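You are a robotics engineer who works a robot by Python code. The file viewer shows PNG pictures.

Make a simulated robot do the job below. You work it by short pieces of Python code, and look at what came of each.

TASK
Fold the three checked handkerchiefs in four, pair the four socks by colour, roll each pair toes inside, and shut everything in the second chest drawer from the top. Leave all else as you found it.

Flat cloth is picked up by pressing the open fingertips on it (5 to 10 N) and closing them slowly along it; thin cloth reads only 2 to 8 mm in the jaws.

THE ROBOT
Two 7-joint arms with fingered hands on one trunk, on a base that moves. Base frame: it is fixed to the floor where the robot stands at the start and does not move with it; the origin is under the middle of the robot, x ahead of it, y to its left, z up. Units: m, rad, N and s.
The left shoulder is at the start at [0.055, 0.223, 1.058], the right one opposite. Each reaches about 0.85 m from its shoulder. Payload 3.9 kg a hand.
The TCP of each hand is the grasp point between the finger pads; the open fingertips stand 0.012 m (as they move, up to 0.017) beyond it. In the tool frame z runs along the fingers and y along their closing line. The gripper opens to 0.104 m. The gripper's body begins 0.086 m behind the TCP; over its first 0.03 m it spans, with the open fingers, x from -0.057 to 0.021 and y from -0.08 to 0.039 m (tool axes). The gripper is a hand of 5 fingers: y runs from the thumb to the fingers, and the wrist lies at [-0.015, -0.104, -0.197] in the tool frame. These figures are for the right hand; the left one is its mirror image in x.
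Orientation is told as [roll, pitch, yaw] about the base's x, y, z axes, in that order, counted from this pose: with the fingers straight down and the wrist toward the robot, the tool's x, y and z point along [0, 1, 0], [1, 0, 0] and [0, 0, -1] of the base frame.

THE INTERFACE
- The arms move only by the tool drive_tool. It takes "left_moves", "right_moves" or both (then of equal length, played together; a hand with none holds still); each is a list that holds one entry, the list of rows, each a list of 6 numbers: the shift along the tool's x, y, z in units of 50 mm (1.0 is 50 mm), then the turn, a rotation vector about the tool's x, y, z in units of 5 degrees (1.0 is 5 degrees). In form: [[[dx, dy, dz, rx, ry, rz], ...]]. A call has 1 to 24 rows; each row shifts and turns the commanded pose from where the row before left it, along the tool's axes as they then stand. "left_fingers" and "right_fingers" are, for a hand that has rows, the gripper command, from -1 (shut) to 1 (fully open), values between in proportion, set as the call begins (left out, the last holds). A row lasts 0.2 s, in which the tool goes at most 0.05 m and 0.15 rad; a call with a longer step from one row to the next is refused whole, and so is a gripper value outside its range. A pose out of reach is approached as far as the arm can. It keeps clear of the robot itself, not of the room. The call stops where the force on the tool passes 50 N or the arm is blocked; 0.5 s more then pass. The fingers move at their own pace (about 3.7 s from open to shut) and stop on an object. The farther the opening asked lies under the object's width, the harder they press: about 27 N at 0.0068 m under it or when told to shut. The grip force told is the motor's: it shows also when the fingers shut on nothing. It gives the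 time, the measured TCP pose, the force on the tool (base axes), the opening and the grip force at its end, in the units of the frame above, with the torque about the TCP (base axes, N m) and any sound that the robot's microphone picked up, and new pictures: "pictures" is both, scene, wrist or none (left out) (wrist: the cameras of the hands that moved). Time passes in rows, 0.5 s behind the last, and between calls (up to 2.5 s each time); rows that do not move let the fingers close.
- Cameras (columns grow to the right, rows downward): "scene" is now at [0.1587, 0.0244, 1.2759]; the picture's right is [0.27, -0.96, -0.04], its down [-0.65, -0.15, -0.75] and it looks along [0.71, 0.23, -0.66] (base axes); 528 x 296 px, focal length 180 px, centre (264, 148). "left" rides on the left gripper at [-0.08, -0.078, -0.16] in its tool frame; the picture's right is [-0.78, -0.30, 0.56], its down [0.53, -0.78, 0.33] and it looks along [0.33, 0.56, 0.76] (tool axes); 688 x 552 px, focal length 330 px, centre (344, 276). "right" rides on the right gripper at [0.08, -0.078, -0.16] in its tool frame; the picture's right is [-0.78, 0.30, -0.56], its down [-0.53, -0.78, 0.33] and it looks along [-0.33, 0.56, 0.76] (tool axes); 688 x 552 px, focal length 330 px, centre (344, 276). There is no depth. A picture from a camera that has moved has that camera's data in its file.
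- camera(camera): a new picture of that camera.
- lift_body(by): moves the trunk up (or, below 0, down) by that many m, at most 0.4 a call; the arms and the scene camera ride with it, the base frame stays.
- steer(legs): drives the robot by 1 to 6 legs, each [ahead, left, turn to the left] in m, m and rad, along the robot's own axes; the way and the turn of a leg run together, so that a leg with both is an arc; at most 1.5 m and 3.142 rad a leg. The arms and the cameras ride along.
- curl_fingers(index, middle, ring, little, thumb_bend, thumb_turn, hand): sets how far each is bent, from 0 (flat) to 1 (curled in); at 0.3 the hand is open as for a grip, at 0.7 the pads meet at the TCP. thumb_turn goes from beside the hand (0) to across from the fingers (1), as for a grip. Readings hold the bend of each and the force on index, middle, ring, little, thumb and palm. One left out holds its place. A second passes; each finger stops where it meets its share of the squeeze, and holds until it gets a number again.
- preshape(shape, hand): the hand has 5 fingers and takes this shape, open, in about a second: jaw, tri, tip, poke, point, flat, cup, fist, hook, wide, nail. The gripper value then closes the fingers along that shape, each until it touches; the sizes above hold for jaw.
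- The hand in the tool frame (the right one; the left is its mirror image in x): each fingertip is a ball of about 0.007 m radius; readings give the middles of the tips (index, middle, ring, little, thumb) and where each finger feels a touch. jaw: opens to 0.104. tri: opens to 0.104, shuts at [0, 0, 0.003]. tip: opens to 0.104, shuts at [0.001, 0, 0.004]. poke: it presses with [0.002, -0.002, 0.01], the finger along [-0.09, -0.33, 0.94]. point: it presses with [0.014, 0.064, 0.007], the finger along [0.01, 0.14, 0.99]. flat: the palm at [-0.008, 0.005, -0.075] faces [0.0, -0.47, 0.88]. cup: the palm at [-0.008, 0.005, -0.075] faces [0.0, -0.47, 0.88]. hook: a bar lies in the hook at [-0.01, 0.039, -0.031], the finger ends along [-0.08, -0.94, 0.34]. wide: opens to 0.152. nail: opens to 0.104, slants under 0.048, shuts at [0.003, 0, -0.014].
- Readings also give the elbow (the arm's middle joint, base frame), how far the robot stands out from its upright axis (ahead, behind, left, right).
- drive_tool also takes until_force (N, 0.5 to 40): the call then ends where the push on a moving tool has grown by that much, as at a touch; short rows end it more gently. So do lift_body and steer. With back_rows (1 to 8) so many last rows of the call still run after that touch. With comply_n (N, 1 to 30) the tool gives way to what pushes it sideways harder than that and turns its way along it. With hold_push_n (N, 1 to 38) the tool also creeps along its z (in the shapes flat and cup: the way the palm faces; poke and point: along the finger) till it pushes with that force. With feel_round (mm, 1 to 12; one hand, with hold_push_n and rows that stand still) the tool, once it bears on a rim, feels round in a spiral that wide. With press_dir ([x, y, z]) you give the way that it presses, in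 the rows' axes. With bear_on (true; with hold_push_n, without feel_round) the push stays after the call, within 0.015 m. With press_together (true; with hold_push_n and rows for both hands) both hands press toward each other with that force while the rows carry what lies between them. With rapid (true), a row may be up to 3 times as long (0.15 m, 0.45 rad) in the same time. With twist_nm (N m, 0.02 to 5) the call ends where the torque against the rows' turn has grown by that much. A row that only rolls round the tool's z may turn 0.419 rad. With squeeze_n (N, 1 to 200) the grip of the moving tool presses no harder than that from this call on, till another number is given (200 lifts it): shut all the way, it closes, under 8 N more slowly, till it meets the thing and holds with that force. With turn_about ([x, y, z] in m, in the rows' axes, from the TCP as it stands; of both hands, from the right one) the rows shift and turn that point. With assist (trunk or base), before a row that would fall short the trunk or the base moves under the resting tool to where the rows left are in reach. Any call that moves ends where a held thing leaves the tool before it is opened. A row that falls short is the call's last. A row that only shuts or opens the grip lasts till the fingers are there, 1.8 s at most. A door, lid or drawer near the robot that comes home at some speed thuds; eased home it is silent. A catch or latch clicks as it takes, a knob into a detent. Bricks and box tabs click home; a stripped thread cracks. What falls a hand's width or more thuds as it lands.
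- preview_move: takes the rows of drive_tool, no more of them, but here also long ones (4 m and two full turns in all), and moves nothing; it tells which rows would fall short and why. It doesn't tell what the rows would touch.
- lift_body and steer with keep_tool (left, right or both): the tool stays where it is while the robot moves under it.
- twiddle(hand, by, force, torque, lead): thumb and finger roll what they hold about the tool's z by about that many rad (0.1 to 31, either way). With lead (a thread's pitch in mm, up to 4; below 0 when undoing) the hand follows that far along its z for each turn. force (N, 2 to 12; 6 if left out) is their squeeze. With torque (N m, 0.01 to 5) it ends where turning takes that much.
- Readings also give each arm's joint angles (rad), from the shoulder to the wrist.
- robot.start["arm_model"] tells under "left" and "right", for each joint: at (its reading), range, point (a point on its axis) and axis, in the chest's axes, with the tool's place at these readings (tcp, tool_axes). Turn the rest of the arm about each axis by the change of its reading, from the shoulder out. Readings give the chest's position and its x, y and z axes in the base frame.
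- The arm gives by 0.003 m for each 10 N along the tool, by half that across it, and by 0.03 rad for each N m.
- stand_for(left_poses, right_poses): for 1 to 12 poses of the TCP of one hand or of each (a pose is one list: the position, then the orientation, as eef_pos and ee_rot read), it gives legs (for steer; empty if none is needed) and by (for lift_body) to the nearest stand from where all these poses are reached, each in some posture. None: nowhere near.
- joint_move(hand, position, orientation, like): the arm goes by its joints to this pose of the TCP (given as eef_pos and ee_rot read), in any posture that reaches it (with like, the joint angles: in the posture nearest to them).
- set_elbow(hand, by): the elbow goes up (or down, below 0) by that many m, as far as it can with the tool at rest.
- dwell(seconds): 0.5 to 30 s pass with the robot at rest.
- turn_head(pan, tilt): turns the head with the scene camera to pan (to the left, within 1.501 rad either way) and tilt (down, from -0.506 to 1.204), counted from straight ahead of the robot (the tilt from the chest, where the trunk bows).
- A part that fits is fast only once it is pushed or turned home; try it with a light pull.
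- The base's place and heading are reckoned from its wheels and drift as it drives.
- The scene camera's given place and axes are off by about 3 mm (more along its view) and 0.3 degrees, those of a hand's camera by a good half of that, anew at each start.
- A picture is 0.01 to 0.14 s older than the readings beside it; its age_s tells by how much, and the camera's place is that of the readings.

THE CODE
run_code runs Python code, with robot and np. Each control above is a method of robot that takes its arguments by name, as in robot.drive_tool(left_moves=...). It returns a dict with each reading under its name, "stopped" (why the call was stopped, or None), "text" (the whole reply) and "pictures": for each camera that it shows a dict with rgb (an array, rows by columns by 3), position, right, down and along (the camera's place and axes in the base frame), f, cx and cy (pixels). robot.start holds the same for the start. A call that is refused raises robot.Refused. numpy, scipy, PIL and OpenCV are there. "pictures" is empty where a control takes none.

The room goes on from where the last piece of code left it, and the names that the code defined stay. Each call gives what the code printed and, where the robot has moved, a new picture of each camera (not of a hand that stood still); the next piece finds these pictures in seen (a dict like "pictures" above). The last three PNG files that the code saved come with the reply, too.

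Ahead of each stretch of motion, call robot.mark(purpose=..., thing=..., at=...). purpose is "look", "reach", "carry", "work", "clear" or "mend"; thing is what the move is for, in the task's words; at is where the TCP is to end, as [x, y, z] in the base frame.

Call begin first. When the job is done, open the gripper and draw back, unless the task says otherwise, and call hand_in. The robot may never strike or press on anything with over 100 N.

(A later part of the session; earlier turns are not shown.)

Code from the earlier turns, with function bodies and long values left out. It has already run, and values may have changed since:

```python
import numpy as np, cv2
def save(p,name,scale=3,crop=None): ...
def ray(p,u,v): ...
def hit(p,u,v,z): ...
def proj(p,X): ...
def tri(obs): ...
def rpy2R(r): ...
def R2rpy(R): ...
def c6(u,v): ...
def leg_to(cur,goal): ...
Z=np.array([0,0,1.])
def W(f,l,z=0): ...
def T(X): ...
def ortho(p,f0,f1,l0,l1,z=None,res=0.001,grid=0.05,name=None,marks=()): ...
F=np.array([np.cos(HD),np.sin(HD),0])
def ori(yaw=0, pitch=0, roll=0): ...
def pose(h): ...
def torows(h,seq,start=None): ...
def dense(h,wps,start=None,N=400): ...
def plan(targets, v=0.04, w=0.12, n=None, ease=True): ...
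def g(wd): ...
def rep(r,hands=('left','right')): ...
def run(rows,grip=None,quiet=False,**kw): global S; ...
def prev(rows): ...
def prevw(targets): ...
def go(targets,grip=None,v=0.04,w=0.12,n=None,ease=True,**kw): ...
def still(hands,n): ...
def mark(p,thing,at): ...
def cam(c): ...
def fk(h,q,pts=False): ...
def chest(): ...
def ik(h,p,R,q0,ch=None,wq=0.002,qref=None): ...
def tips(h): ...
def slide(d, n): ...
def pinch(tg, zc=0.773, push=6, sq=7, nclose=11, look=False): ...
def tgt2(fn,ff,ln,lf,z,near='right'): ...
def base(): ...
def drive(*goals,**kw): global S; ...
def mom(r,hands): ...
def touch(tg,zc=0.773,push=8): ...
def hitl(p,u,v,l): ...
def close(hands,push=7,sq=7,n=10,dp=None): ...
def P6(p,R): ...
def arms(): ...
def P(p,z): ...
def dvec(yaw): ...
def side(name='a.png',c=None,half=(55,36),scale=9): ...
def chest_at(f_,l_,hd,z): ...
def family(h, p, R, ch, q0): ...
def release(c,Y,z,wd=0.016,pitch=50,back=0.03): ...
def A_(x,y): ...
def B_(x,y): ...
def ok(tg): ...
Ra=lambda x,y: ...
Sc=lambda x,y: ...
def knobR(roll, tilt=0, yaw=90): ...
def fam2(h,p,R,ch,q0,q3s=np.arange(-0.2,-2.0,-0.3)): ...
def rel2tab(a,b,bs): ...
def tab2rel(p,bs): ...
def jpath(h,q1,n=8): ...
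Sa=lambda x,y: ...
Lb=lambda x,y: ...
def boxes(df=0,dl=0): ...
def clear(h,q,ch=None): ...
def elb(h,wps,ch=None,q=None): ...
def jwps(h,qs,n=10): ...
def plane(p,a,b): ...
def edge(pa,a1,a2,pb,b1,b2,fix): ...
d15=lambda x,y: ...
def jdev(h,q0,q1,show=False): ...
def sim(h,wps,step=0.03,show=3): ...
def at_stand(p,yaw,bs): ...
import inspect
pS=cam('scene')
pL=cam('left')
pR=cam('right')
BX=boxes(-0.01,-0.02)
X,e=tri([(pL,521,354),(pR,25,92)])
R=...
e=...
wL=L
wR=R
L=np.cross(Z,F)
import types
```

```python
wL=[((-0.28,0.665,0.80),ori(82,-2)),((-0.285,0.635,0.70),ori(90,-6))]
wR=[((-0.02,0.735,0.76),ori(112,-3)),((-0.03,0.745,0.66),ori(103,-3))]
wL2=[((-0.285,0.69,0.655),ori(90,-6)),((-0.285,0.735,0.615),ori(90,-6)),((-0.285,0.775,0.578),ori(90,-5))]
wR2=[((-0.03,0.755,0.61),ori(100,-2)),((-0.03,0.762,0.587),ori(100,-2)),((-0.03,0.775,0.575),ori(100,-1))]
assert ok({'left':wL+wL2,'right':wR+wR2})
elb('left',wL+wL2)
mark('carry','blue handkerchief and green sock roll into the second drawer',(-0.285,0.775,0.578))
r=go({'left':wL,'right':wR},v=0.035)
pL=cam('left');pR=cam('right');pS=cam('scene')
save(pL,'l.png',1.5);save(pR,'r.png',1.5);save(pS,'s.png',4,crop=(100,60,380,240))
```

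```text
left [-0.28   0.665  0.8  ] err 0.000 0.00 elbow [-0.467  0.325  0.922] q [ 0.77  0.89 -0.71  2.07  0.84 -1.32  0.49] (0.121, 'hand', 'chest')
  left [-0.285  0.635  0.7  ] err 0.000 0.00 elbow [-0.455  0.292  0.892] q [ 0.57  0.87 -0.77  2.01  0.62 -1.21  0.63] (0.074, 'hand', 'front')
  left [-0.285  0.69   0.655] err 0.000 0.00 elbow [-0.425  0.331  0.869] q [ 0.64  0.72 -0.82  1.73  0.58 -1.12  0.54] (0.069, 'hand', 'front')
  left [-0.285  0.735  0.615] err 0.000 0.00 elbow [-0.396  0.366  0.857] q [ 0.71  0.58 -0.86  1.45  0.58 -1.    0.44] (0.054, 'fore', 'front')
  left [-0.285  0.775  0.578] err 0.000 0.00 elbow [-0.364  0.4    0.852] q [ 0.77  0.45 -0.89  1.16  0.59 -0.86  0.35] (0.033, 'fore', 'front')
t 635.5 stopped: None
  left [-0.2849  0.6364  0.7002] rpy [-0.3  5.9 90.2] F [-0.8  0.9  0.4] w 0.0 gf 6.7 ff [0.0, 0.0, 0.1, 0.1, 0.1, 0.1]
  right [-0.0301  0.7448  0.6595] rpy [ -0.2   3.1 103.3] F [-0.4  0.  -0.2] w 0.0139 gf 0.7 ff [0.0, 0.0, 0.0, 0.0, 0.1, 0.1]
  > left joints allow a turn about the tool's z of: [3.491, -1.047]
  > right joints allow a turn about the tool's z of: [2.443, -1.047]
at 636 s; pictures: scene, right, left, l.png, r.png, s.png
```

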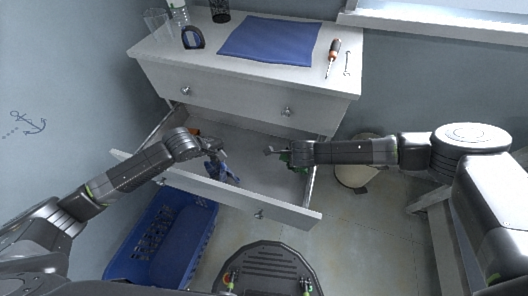

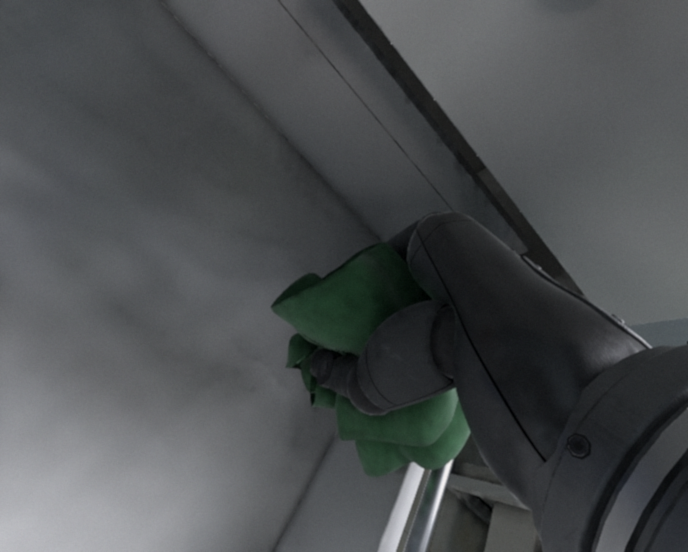

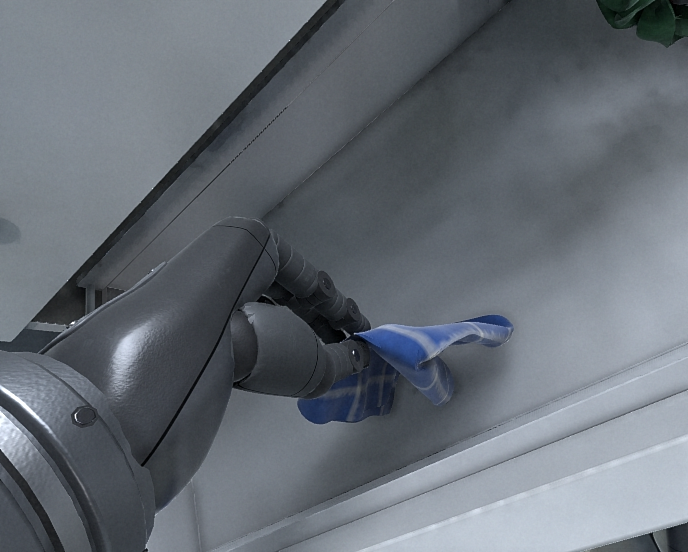

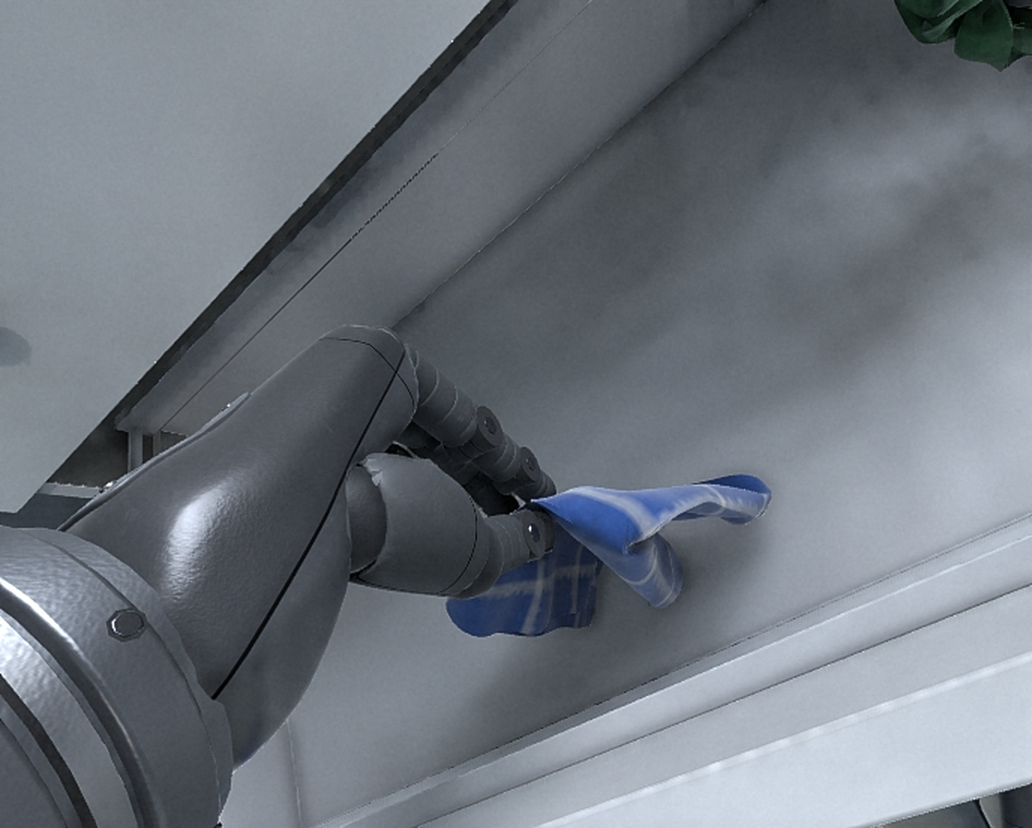

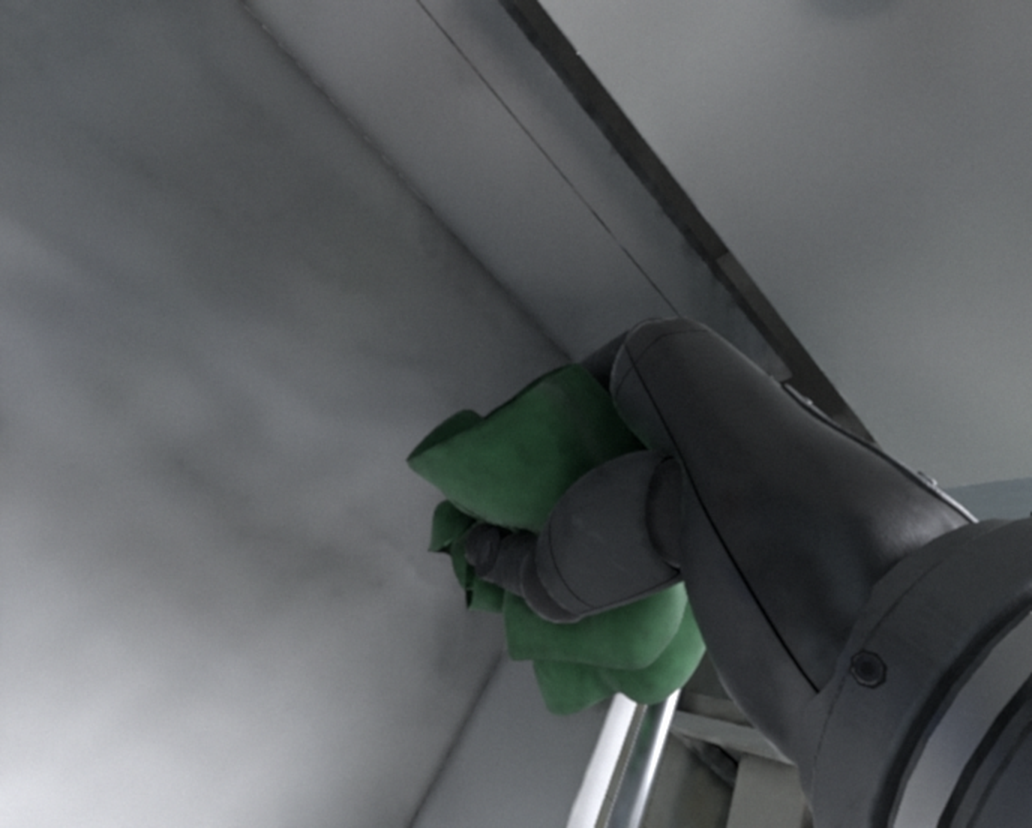

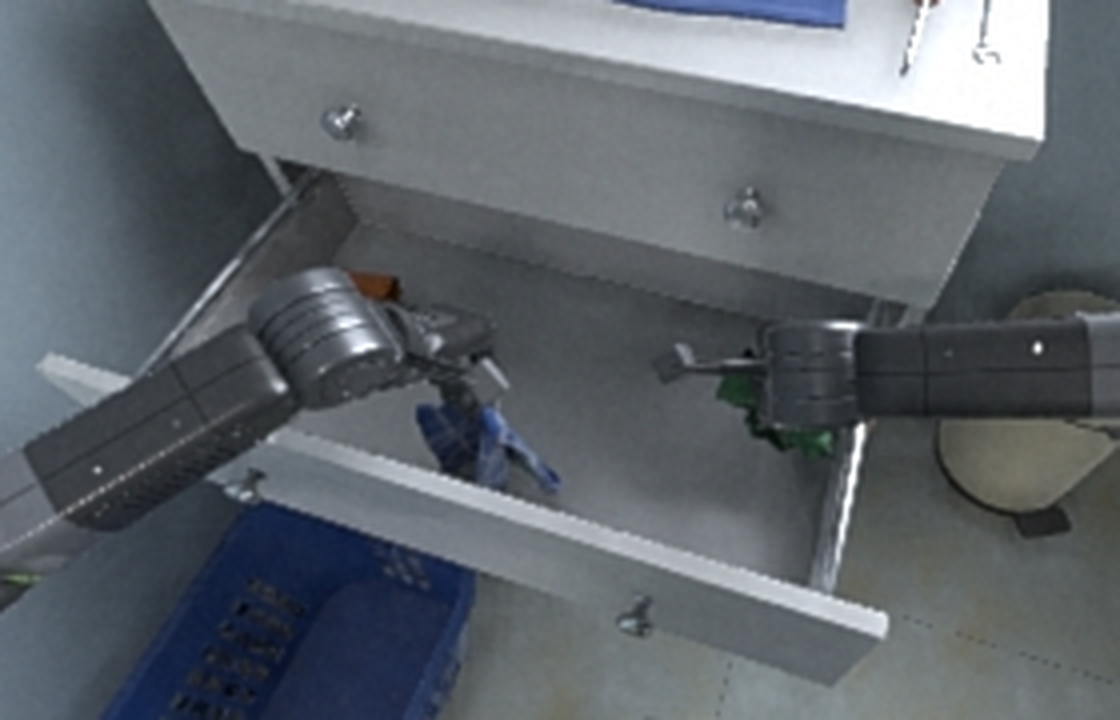

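```python
wL2=[((-0.285,0.655,0.675),ori(90,-6)),((-0.285,0.70,0.648),ori(90,-6)),((-0.285,0.742,0.612),ori(90,-6)),((-0.285,0.778,0.578),ori(90,-5))]
r=go({'left':wL2,'right':wR2},v=0.014)
pL=cam('left');pR=cam('right');pS=cam('scene')
save(pL,'l.png',1.5);save(pR,'r.png',1.5);save(pS,'s.png',4,crop=(100,60,380,240))
```

```text
Traceback (most recent call last):
  File "code191", line 2, in <module>
    r=go({'left':wL2,'right':wR2},v=0.014)
  File "code9", line 74, in go
    def go(targets,grip=None,v=0.04,w=0.12,n=None,ease=True,**kw): return run(plan(targets,v,w,n,ease),grip,**kw)
                                                                              ~~~~^^^^^^^^^^^^^^^^^^^^
  File "code9", line 30, in plan
    seg[i]=max(seg[i],np.linalg.norm(P[i+1]-P[i])/v,Rot.from_matrix(Rs[i].T@Rs[i+1]).magnitude()/w,1e-3)
                                     ~^^^^^
IndexError: index 4 is out of bounds for axis 0 with size 4
at 636 s; pictures: none, as the robot has not moved
```

```python
wR2=[((-0.03,0.75,0.635),ori(101,-2)),((-0.03,0.755,0.608),ori(100,-2)),((-0.03,0.762,0.587),ori(100,-2)),((-0.03,0.775,0.575),ori(100,-1))]
assert ok({'left':wL2,'right':wR2})
r=go({'left':wL2,'right':wR2},v=0.014)
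pL=cam('left');pR=cam('right');pS=cam('scene')
save(pL,'l.png',1.5);save(pR,'r.png',1.5);save(pS,'s.png',4,crop=(100,60,380,240))
```

```text
t 640.0 stopped: None
  left [-0.2848  0.7772  0.5778] rpy [ 0.4  5.3 89.6] F [-0.6  0.7  1.9] w 0.0 gf 6.7 ff [0.0, 0.0, 0.1, 0.0, 0.0, 0.0]
  right [-0.0309  0.7755  0.5768] rpy [ 0.3  0.8 99.9] F [-0.3 -1.   3.6] w 0.0131 gf 0.5 ff [0.1, 0.1, 0.0, 0.1, 0.0, 0.0]
  > left joints allow a turn about the tool's z of: [1.047, -1.571]
  > right joints allow a turn about the tool's z of: [1.571, -1.047]
at 640 s; pictures: scene, right, left, l.png, r.png, s.png
```

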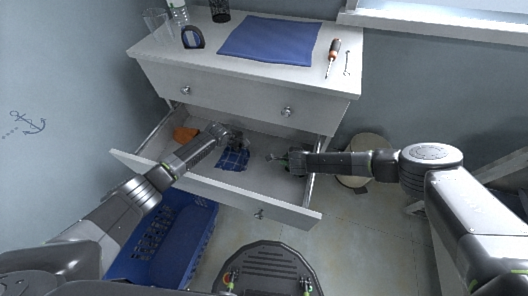

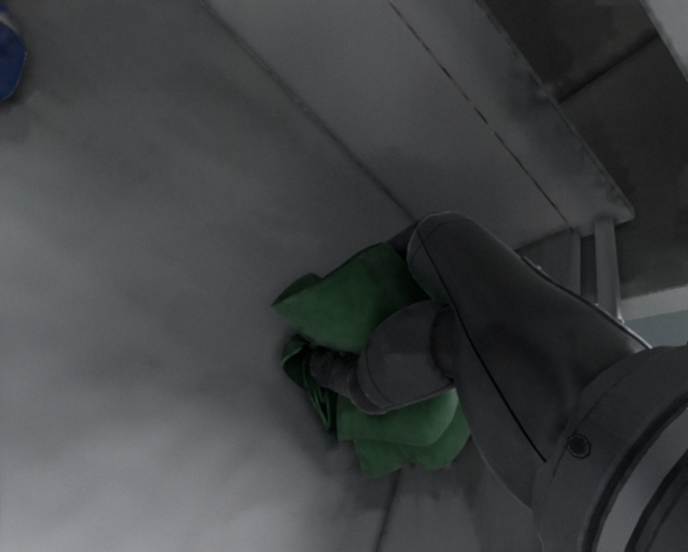

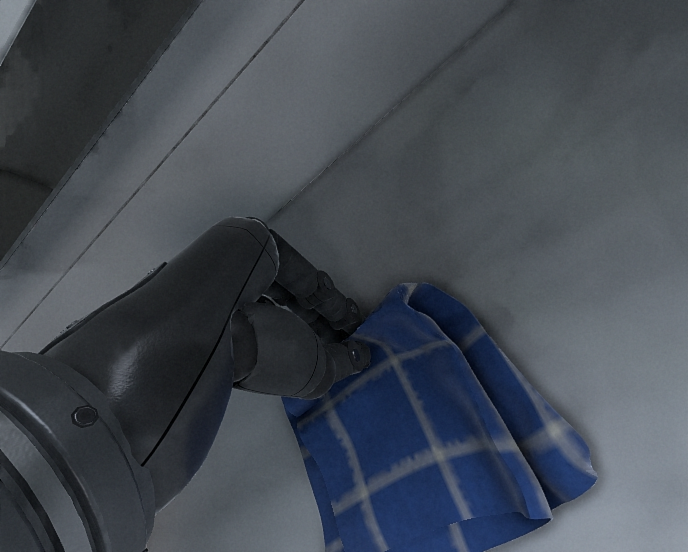

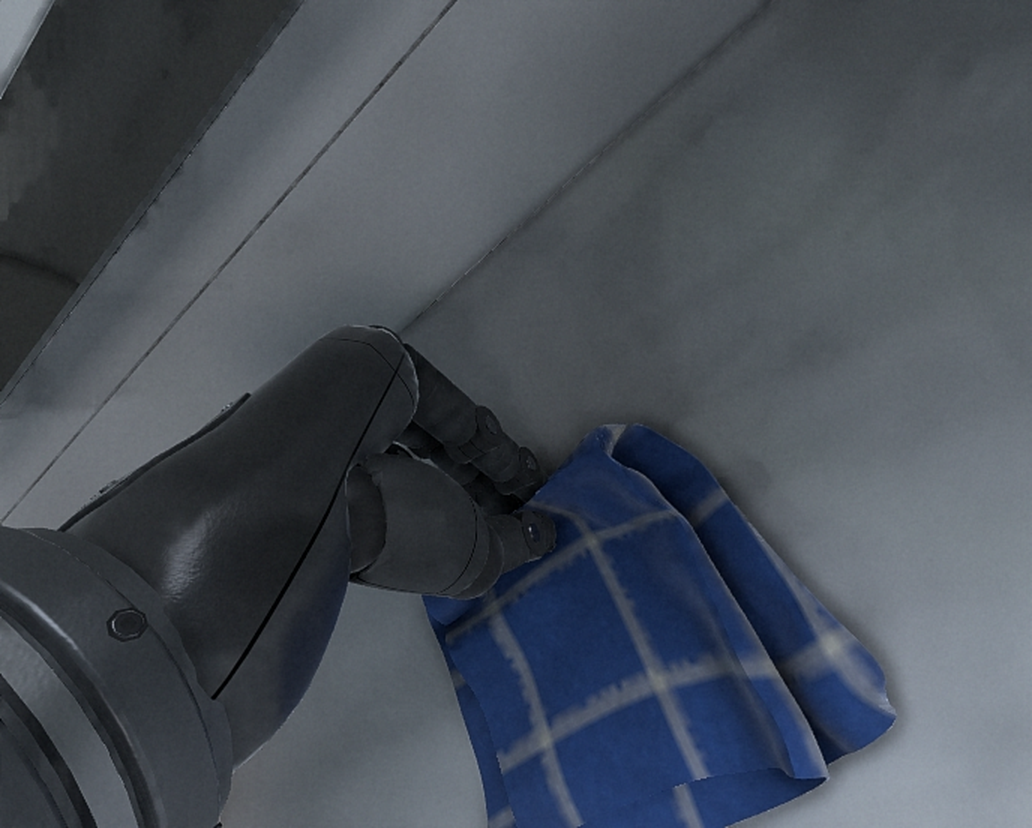

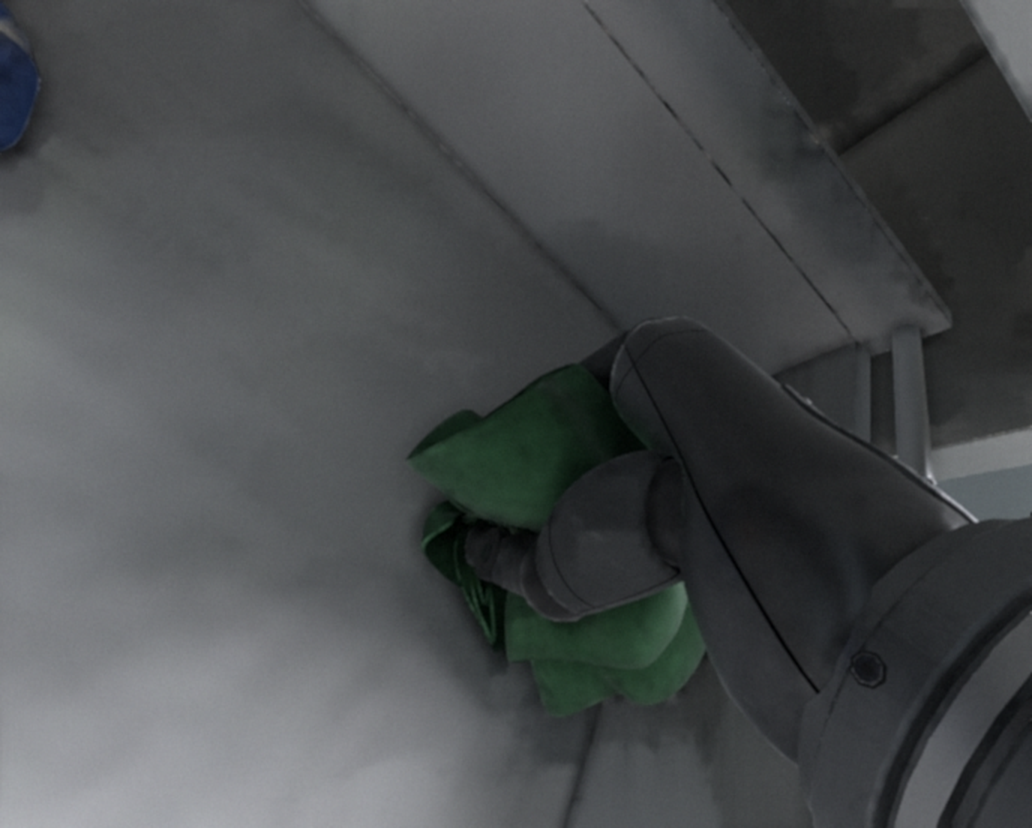

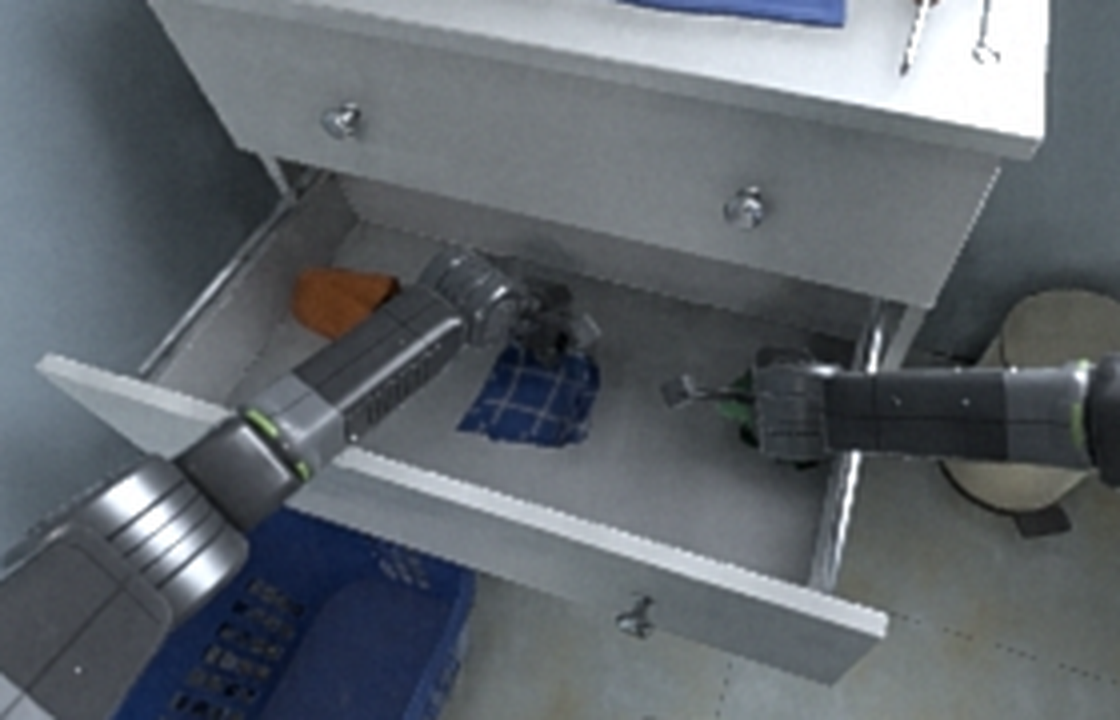

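```python
mark('clear','blue handkerchief and green sock roll',(-0.285,0.772,0.64))
rows=still(['left','right'],13)
print(type(rows),np.array(rows['left']).shape)
up=plan({'left':[((-0.285,0.776,0.605),ori(90,-5))]},n=8)['left']
rows['left']=list(rows['left'][:5])+list(up)
r=run(rows,grip={'left':0.03,'right':0.104})
pL=cam('left');pR=cam('right')
save(pL,'l.png',1.5);save(pR,'r.png',1.5)
```

```text
<class 'dict'> (13, 6)
t 644.1 stopped: None
  left [-0.2853  0.7757  0.6044] rpy [-0.   4.8 90.2] F [-0.4  1.  -0.1] w 0.0284 gf 0.0 ff [0.0, 0.0, 0.1, 0.0, 0.0, 0.1]
  right [-0.0302  0.7758  0.5755] rpy [ 0.2  0.6 99.8] F [-0.3 -0.2  1.1] w 0.0938 gf 0.1 ff [0.0, 1.0, 0.1, 0.0, 0.0, 0.0]
  > right_touch: [-, [-0.0099, 0.0627, 0.0112], -, -, -]
  > left joints allow a turn about the tool's z of: [1.222, -1.745]
  > right joints allow a turn about the tool's z of: [1.571, -1.047]
at 644 s; pictures: scene, right, left, l.png, r.png
```

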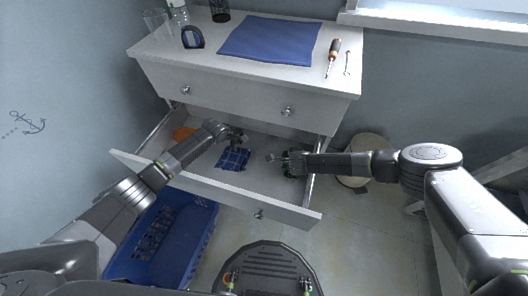

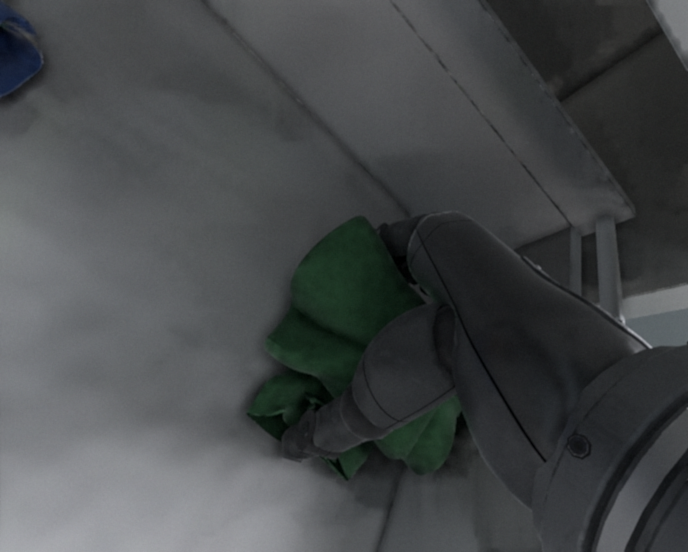

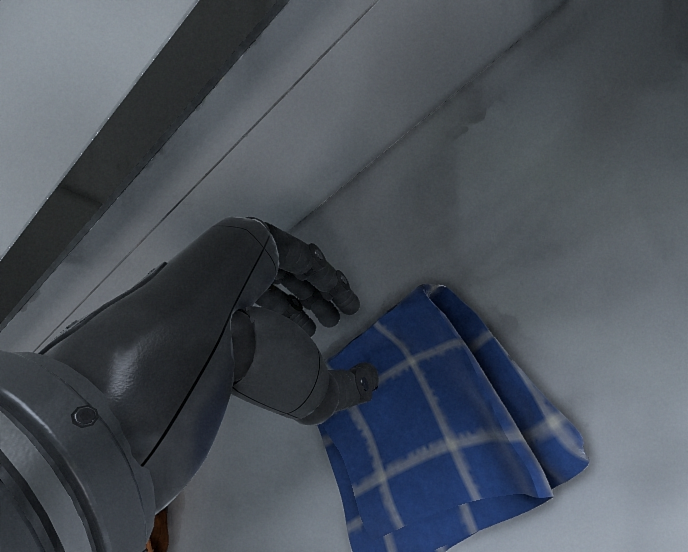

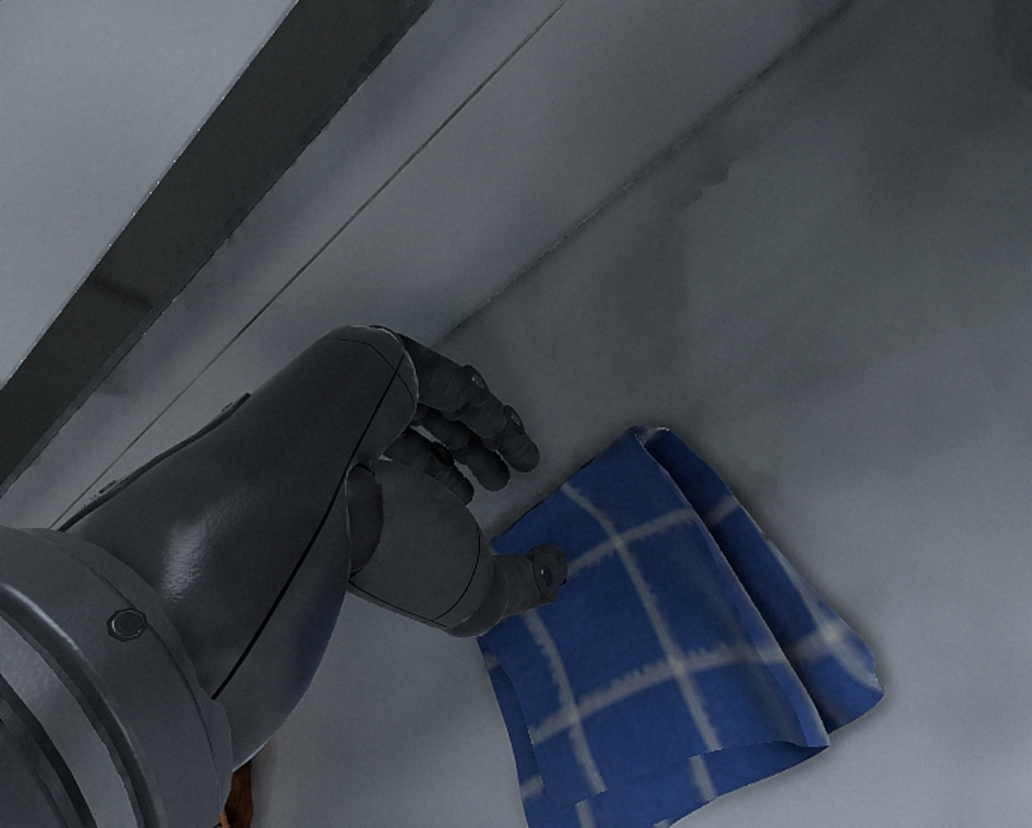

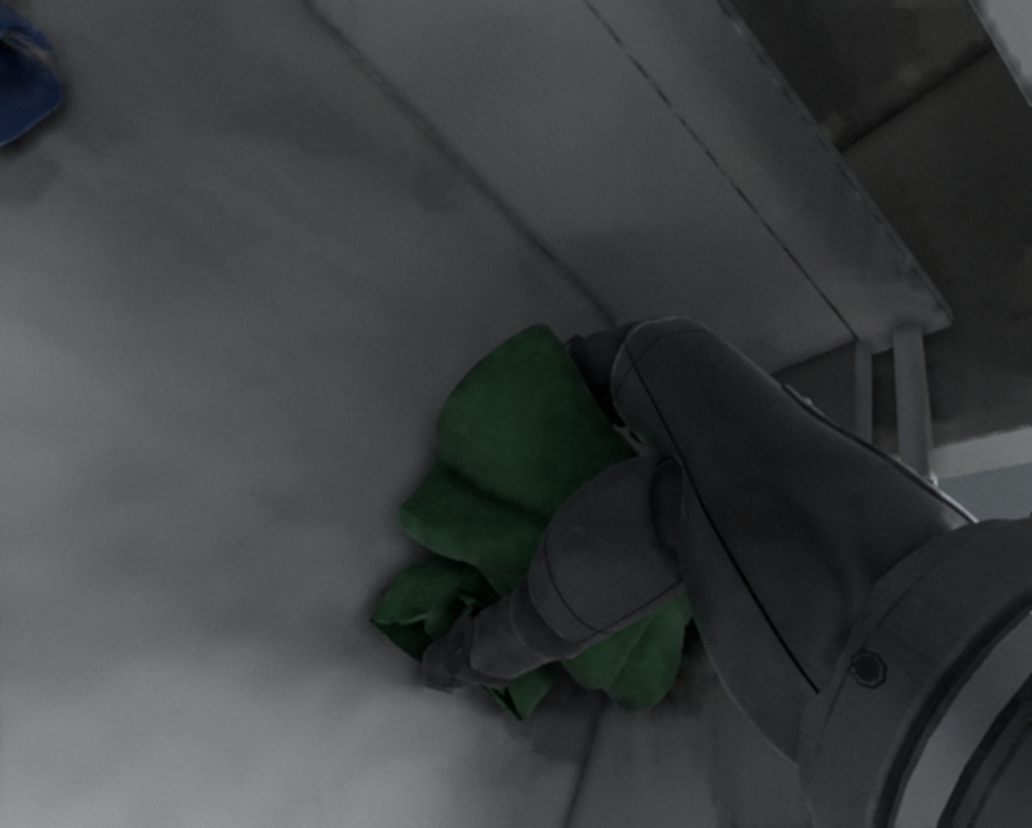

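```python
wL=[((-0.285,0.765,0.65),ori(88,-5)),((-0.28,0.735,0.71),ori(84,-3))]
wR=[((-0.03,0.772,0.63),ori(100,-1)),((-0.025,0.735,0.675),ori(103,-2))]
assert ok({'left':wL,'right':wR})
elb('right',wR)
r=go({'left':wL,'right':wR},v=0.02)
pL=cam('left');pR=cam('right');pS=cam('scene')
save(pL,'l.png',1.5);save(pR,'r.png',2,crop=(150,150,688,552));save(pS,'s.png',4,crop=(100,60,380,240))
```

```text
right [-0.03   0.772  0.63 ] err 0.000 0.00 elbow [0.268 0.652 0.973] q [ 1.35  0.36 -1.94  1.54  0.51 -1.08  1.72] (0.035, 'hand', 'chest')
  right [-0.025  0.735  0.675] err 0.000 0.00 elbow [0.288 0.657 0.998] q [ 1.43  0.43 -1.93  1.77  0.55 -1.19  1.72] (0.048, 'hand', 'chest')
t 648.9 stopped: None
  left [-0.2802  0.7348  0.7105] rpy [ 0.1  3.  84.2] F [-0.6  0.3  0.2] w 0.0284 gf 0.0 ff [0.1, 0.0, 0.0, 0.1, 0.0, 0.1]
  right [-0.0249  0.7355  0.6754] rpy [ -0.1   2.4 102.7] F [-0.3 -0.1  0.1] w 0.0944 gf 0.0 ff [0.0, 0.1, 0.0, 0.0, 0.0, 0.0]
  > left joints allow a turn about the tool's z of: [2.269, -2.269]
  > right joints allow a turn about the tool's z of: [2.094, -1.047]
at 649 s; pictures: scene, right, left, l.png, r.png, s.png
```

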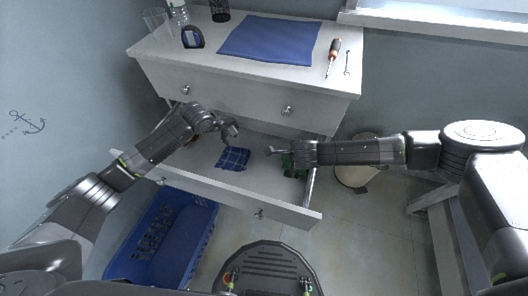

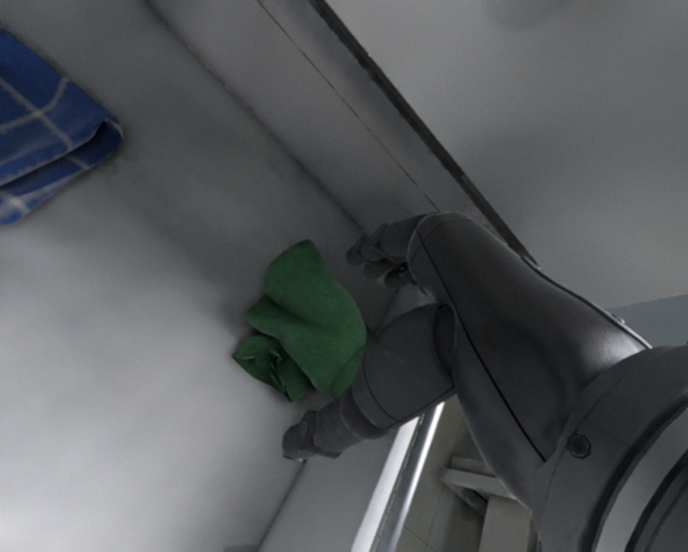

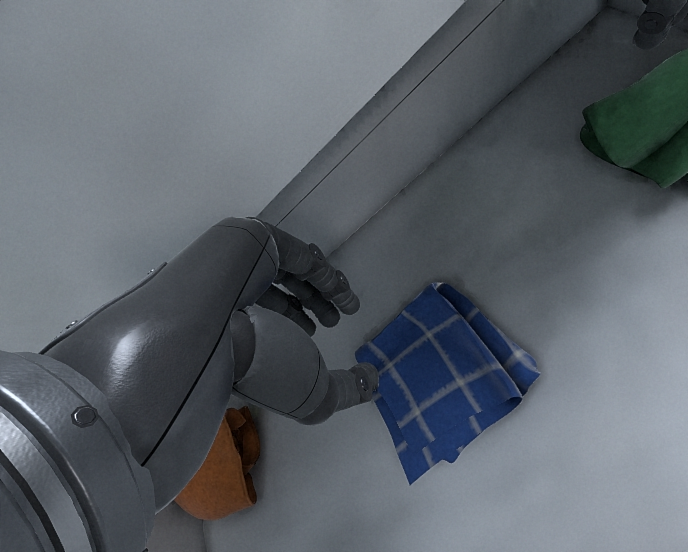

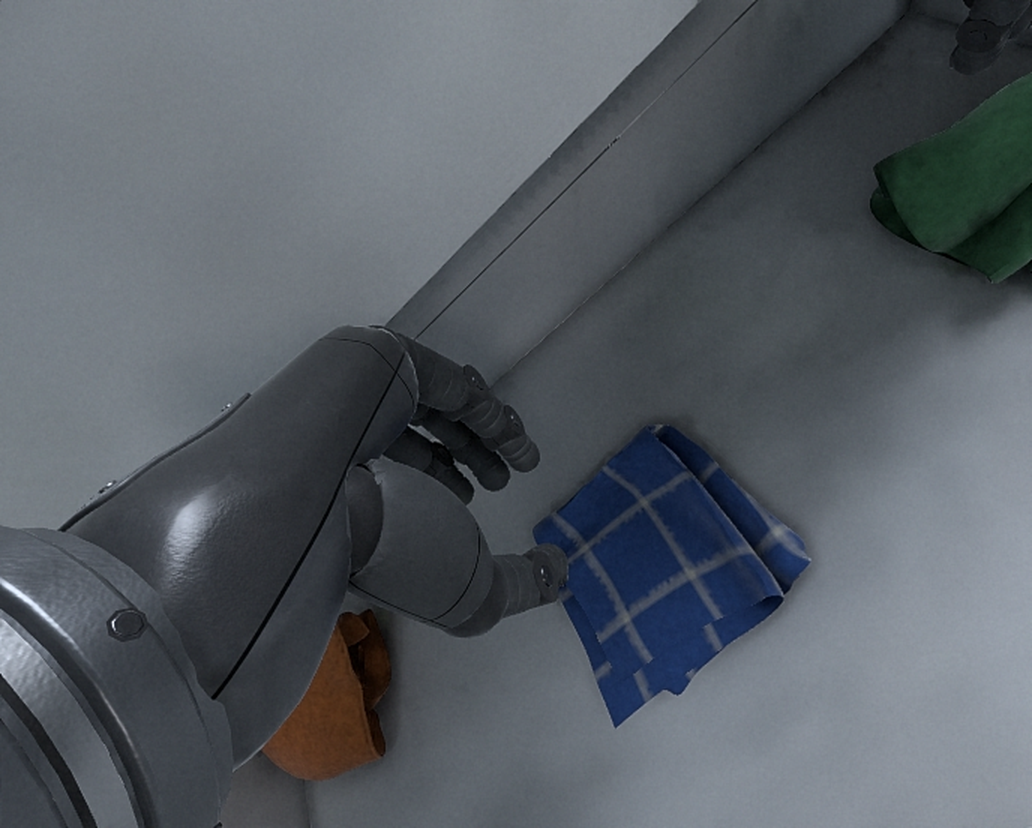

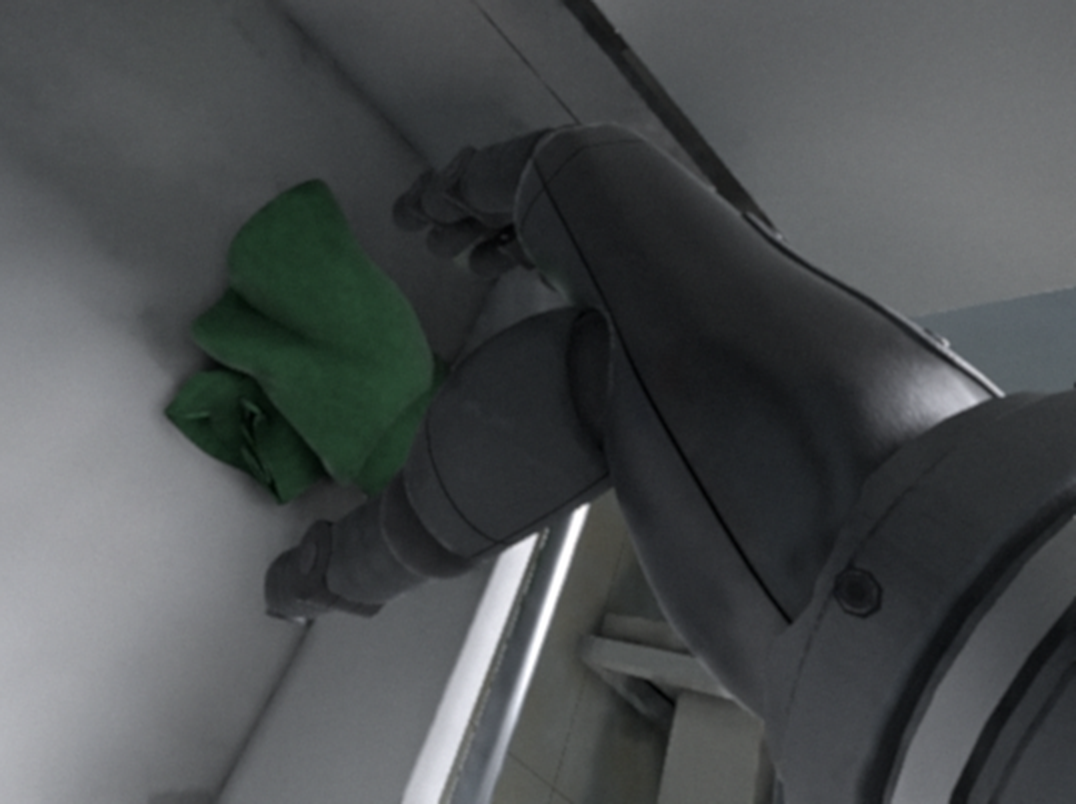

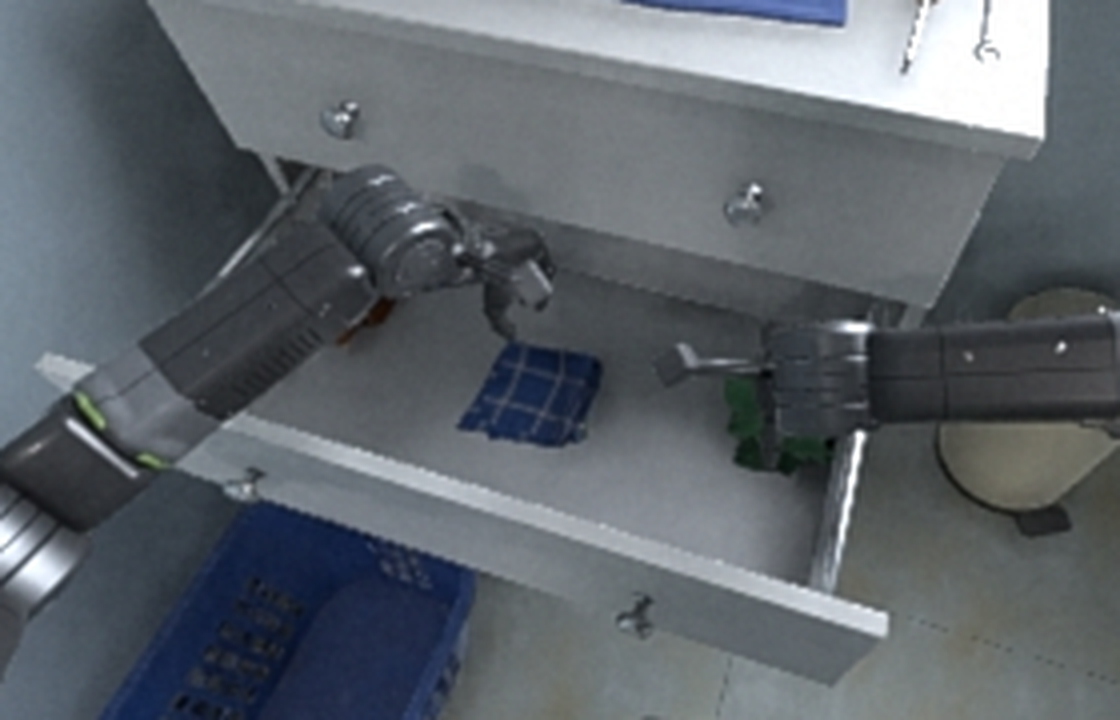

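```python
ortho(pR,-0.16,0.08,0.66,0.88,z=0.58,res=0.0003,grid=0.02,name='a.png')
ortho(pL,-0.42,-0.16,0.58,0.84,z=0.565,res=0.0003,grid=0.02,name='b.png')
import PIL.Image as Im
im=pR['rgb'][215:425,210:400].astype(float)
im=np.clip((im/110)**0.9*255,0,255).astype('uint8')
Im.fromarray(im).resize((190*5,210*5),Im.BICUBIC).save('c.png')
```

```text
at 649 s; pictures: a.png, b.png, c.png
```

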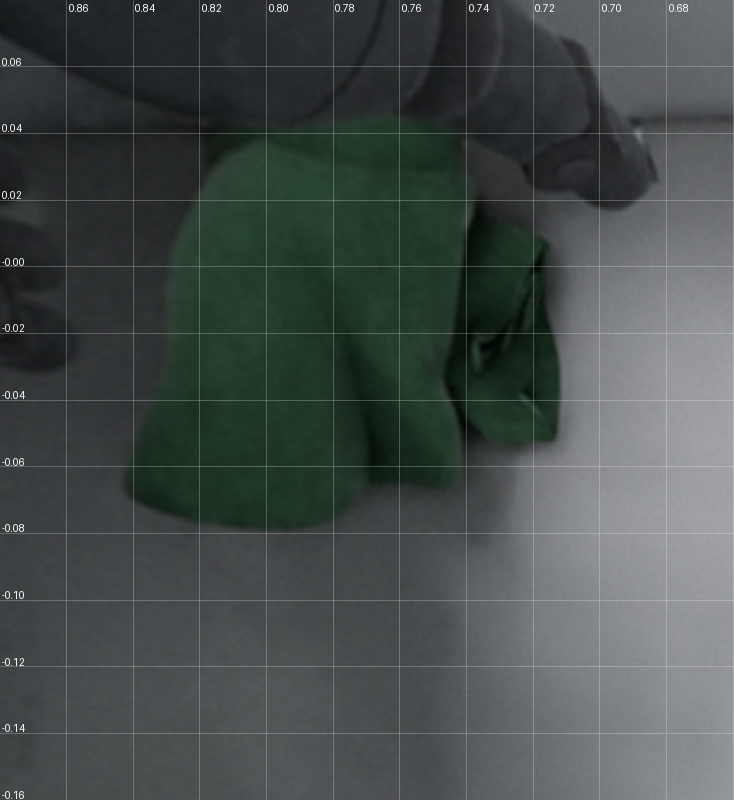

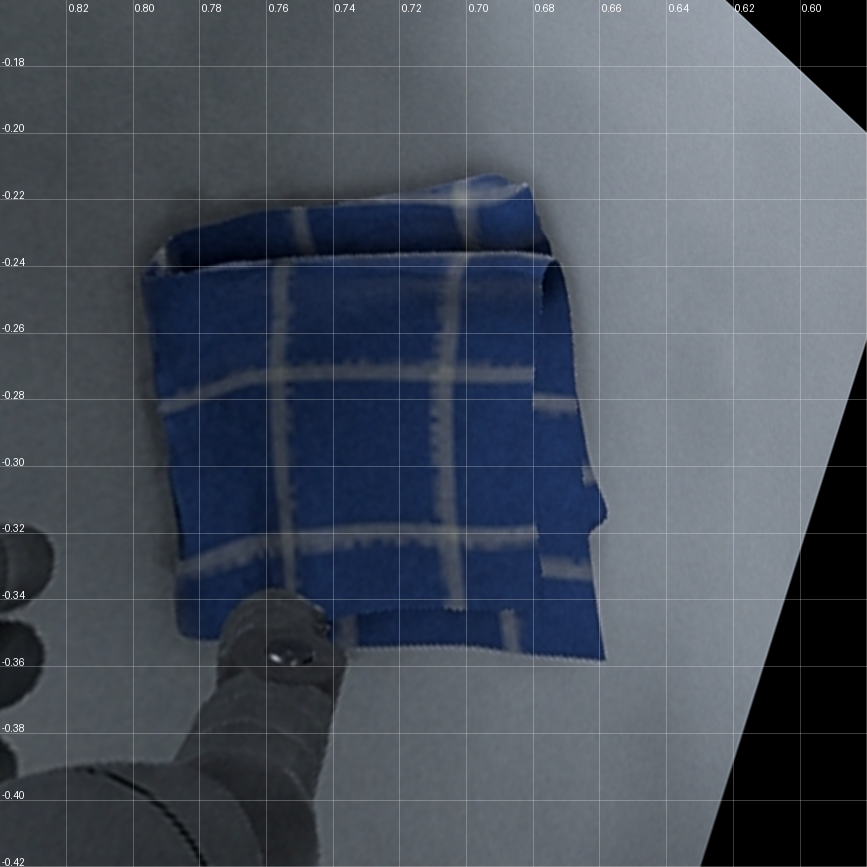

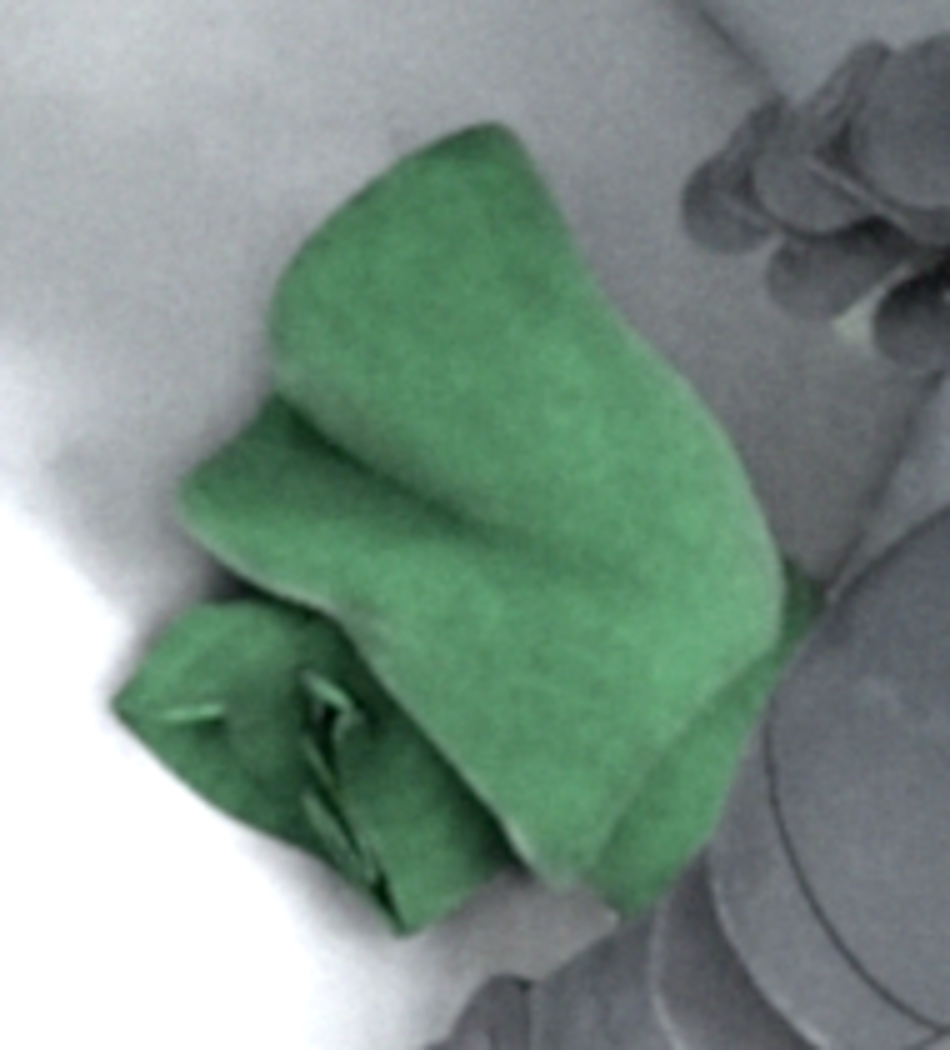

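```python
im=pL['rgb'][30:220,560:688].astype(float)
im=np.clip((im/120)**0.9*255,0,255).astype('uint8')
Im.fromarray(im).resize((128*6,190*6),Im.BICUBIC).save('c.png')
for a_,b_ in [((583,111),(309,240)),((665,188),(246,314)),((625,167),(265,280))]:
    X,e=tri([(pL,*a_),(pR,*b_)]);print(T(X),e)
```

```text
[-0.0714  0.8128  0.6176] [array([-0.1, -0.2]), array([-0.2,  0.1])]
[-0.0654  0.7446  0.5771] [array([-1.1, -1.7]), array([-1.6,  1.1])]
[-0.074   0.7706  0.5905] [array([-1.3, -2.5]), array([-2.3,  1.4])]
at 649 s; pictures: c.png
```

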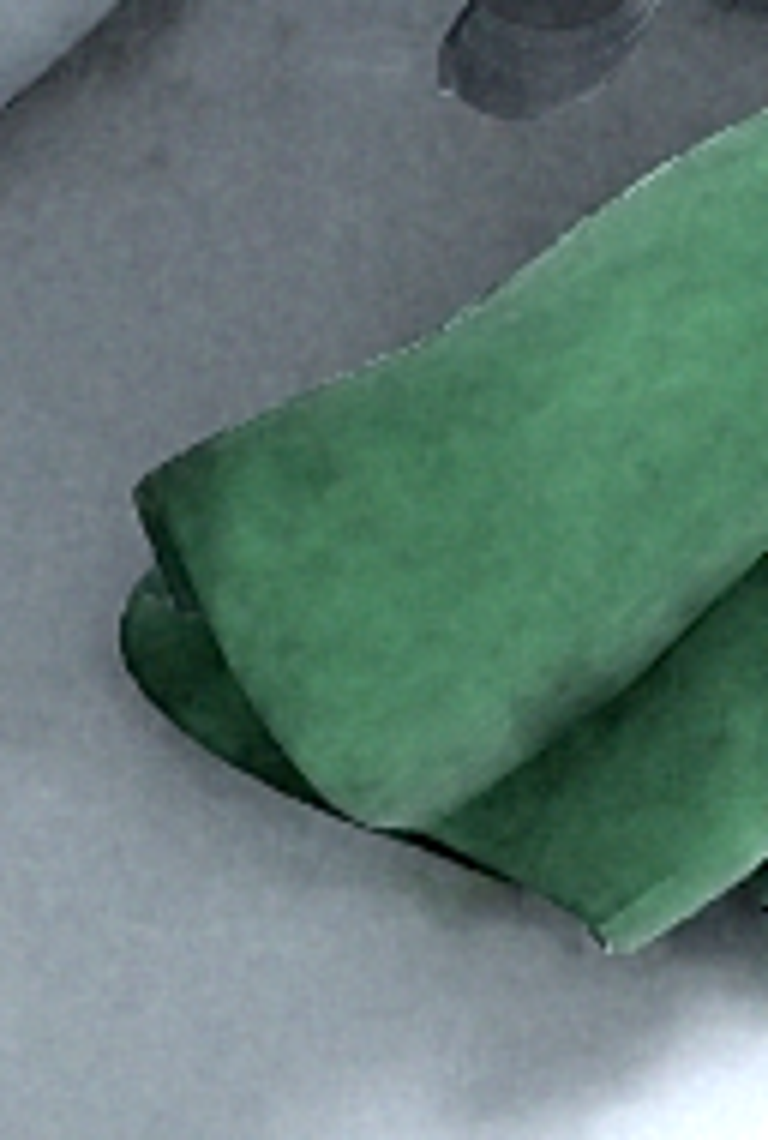

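```python
wR=[((-0.03,0.785,0.655),ori(98,8)),((-0.03,0.812,0.64),ori(96,12)),((-0.03,0.808,0.614),ori(96,12))]
wR2=[((-0.03,0.785,0.612),ori(96,9)),((-0.03,0.76,0.608),ori(96,5)),((-0.03,0.742,0.603),ori(96,2))]
print(ok({'right':wR+wR2}))
elb('right',wR+wR2)
```

```text
True
  right [-0.03   0.785  0.655] err 0.000 0.00 elbow [0.271 0.653 0.978] q [ 1.37  0.37 -1.96  1.62  0.34 -1.19  1.86] (0.017, 'hand', 'chest')
  right [-0.03   0.812  0.64 ] err 0.000 0.00 elbow [0.26  0.649 0.965] q [ 1.33  0.33 -1.96  1.5   0.26 -1.16  1.91] (0.015, 'hand', 'chest')
  right [-0.03   0.808  0.614] err 0.000 0.00 elbow [0.253 0.643 0.95 ] q [ 1.28  0.31 -1.98  1.44  0.22 -1.13  1.94] (0.03, 'hand', 'chest')
  right [-0.03   0.785  0.612] err 0.000 0.00 elbow [0.256 0.643 0.95 ] q [ 1.28  0.32 -1.98  1.49  0.26 -1.16  1.93] (0.035, 'hand', 'right')
  right [-0.03   0.76   0.608] err 0.000 0.00 elbow [0.258 0.643 0.95 ] q [ 1.28  0.32 -1.97  1.54  0.33 -1.18  1.91] (0.034, 'hand', 'right')
  right [-0.03   0.742  0.603] err 0.000 0.00 elbow [0.259 0.642 0.948] q [ 1.27  0.33 -1.97  1.57  0.37 -1.19  1.9 ] (0.033, 'hand', 'right')
at 651 s; pictures: scene
```

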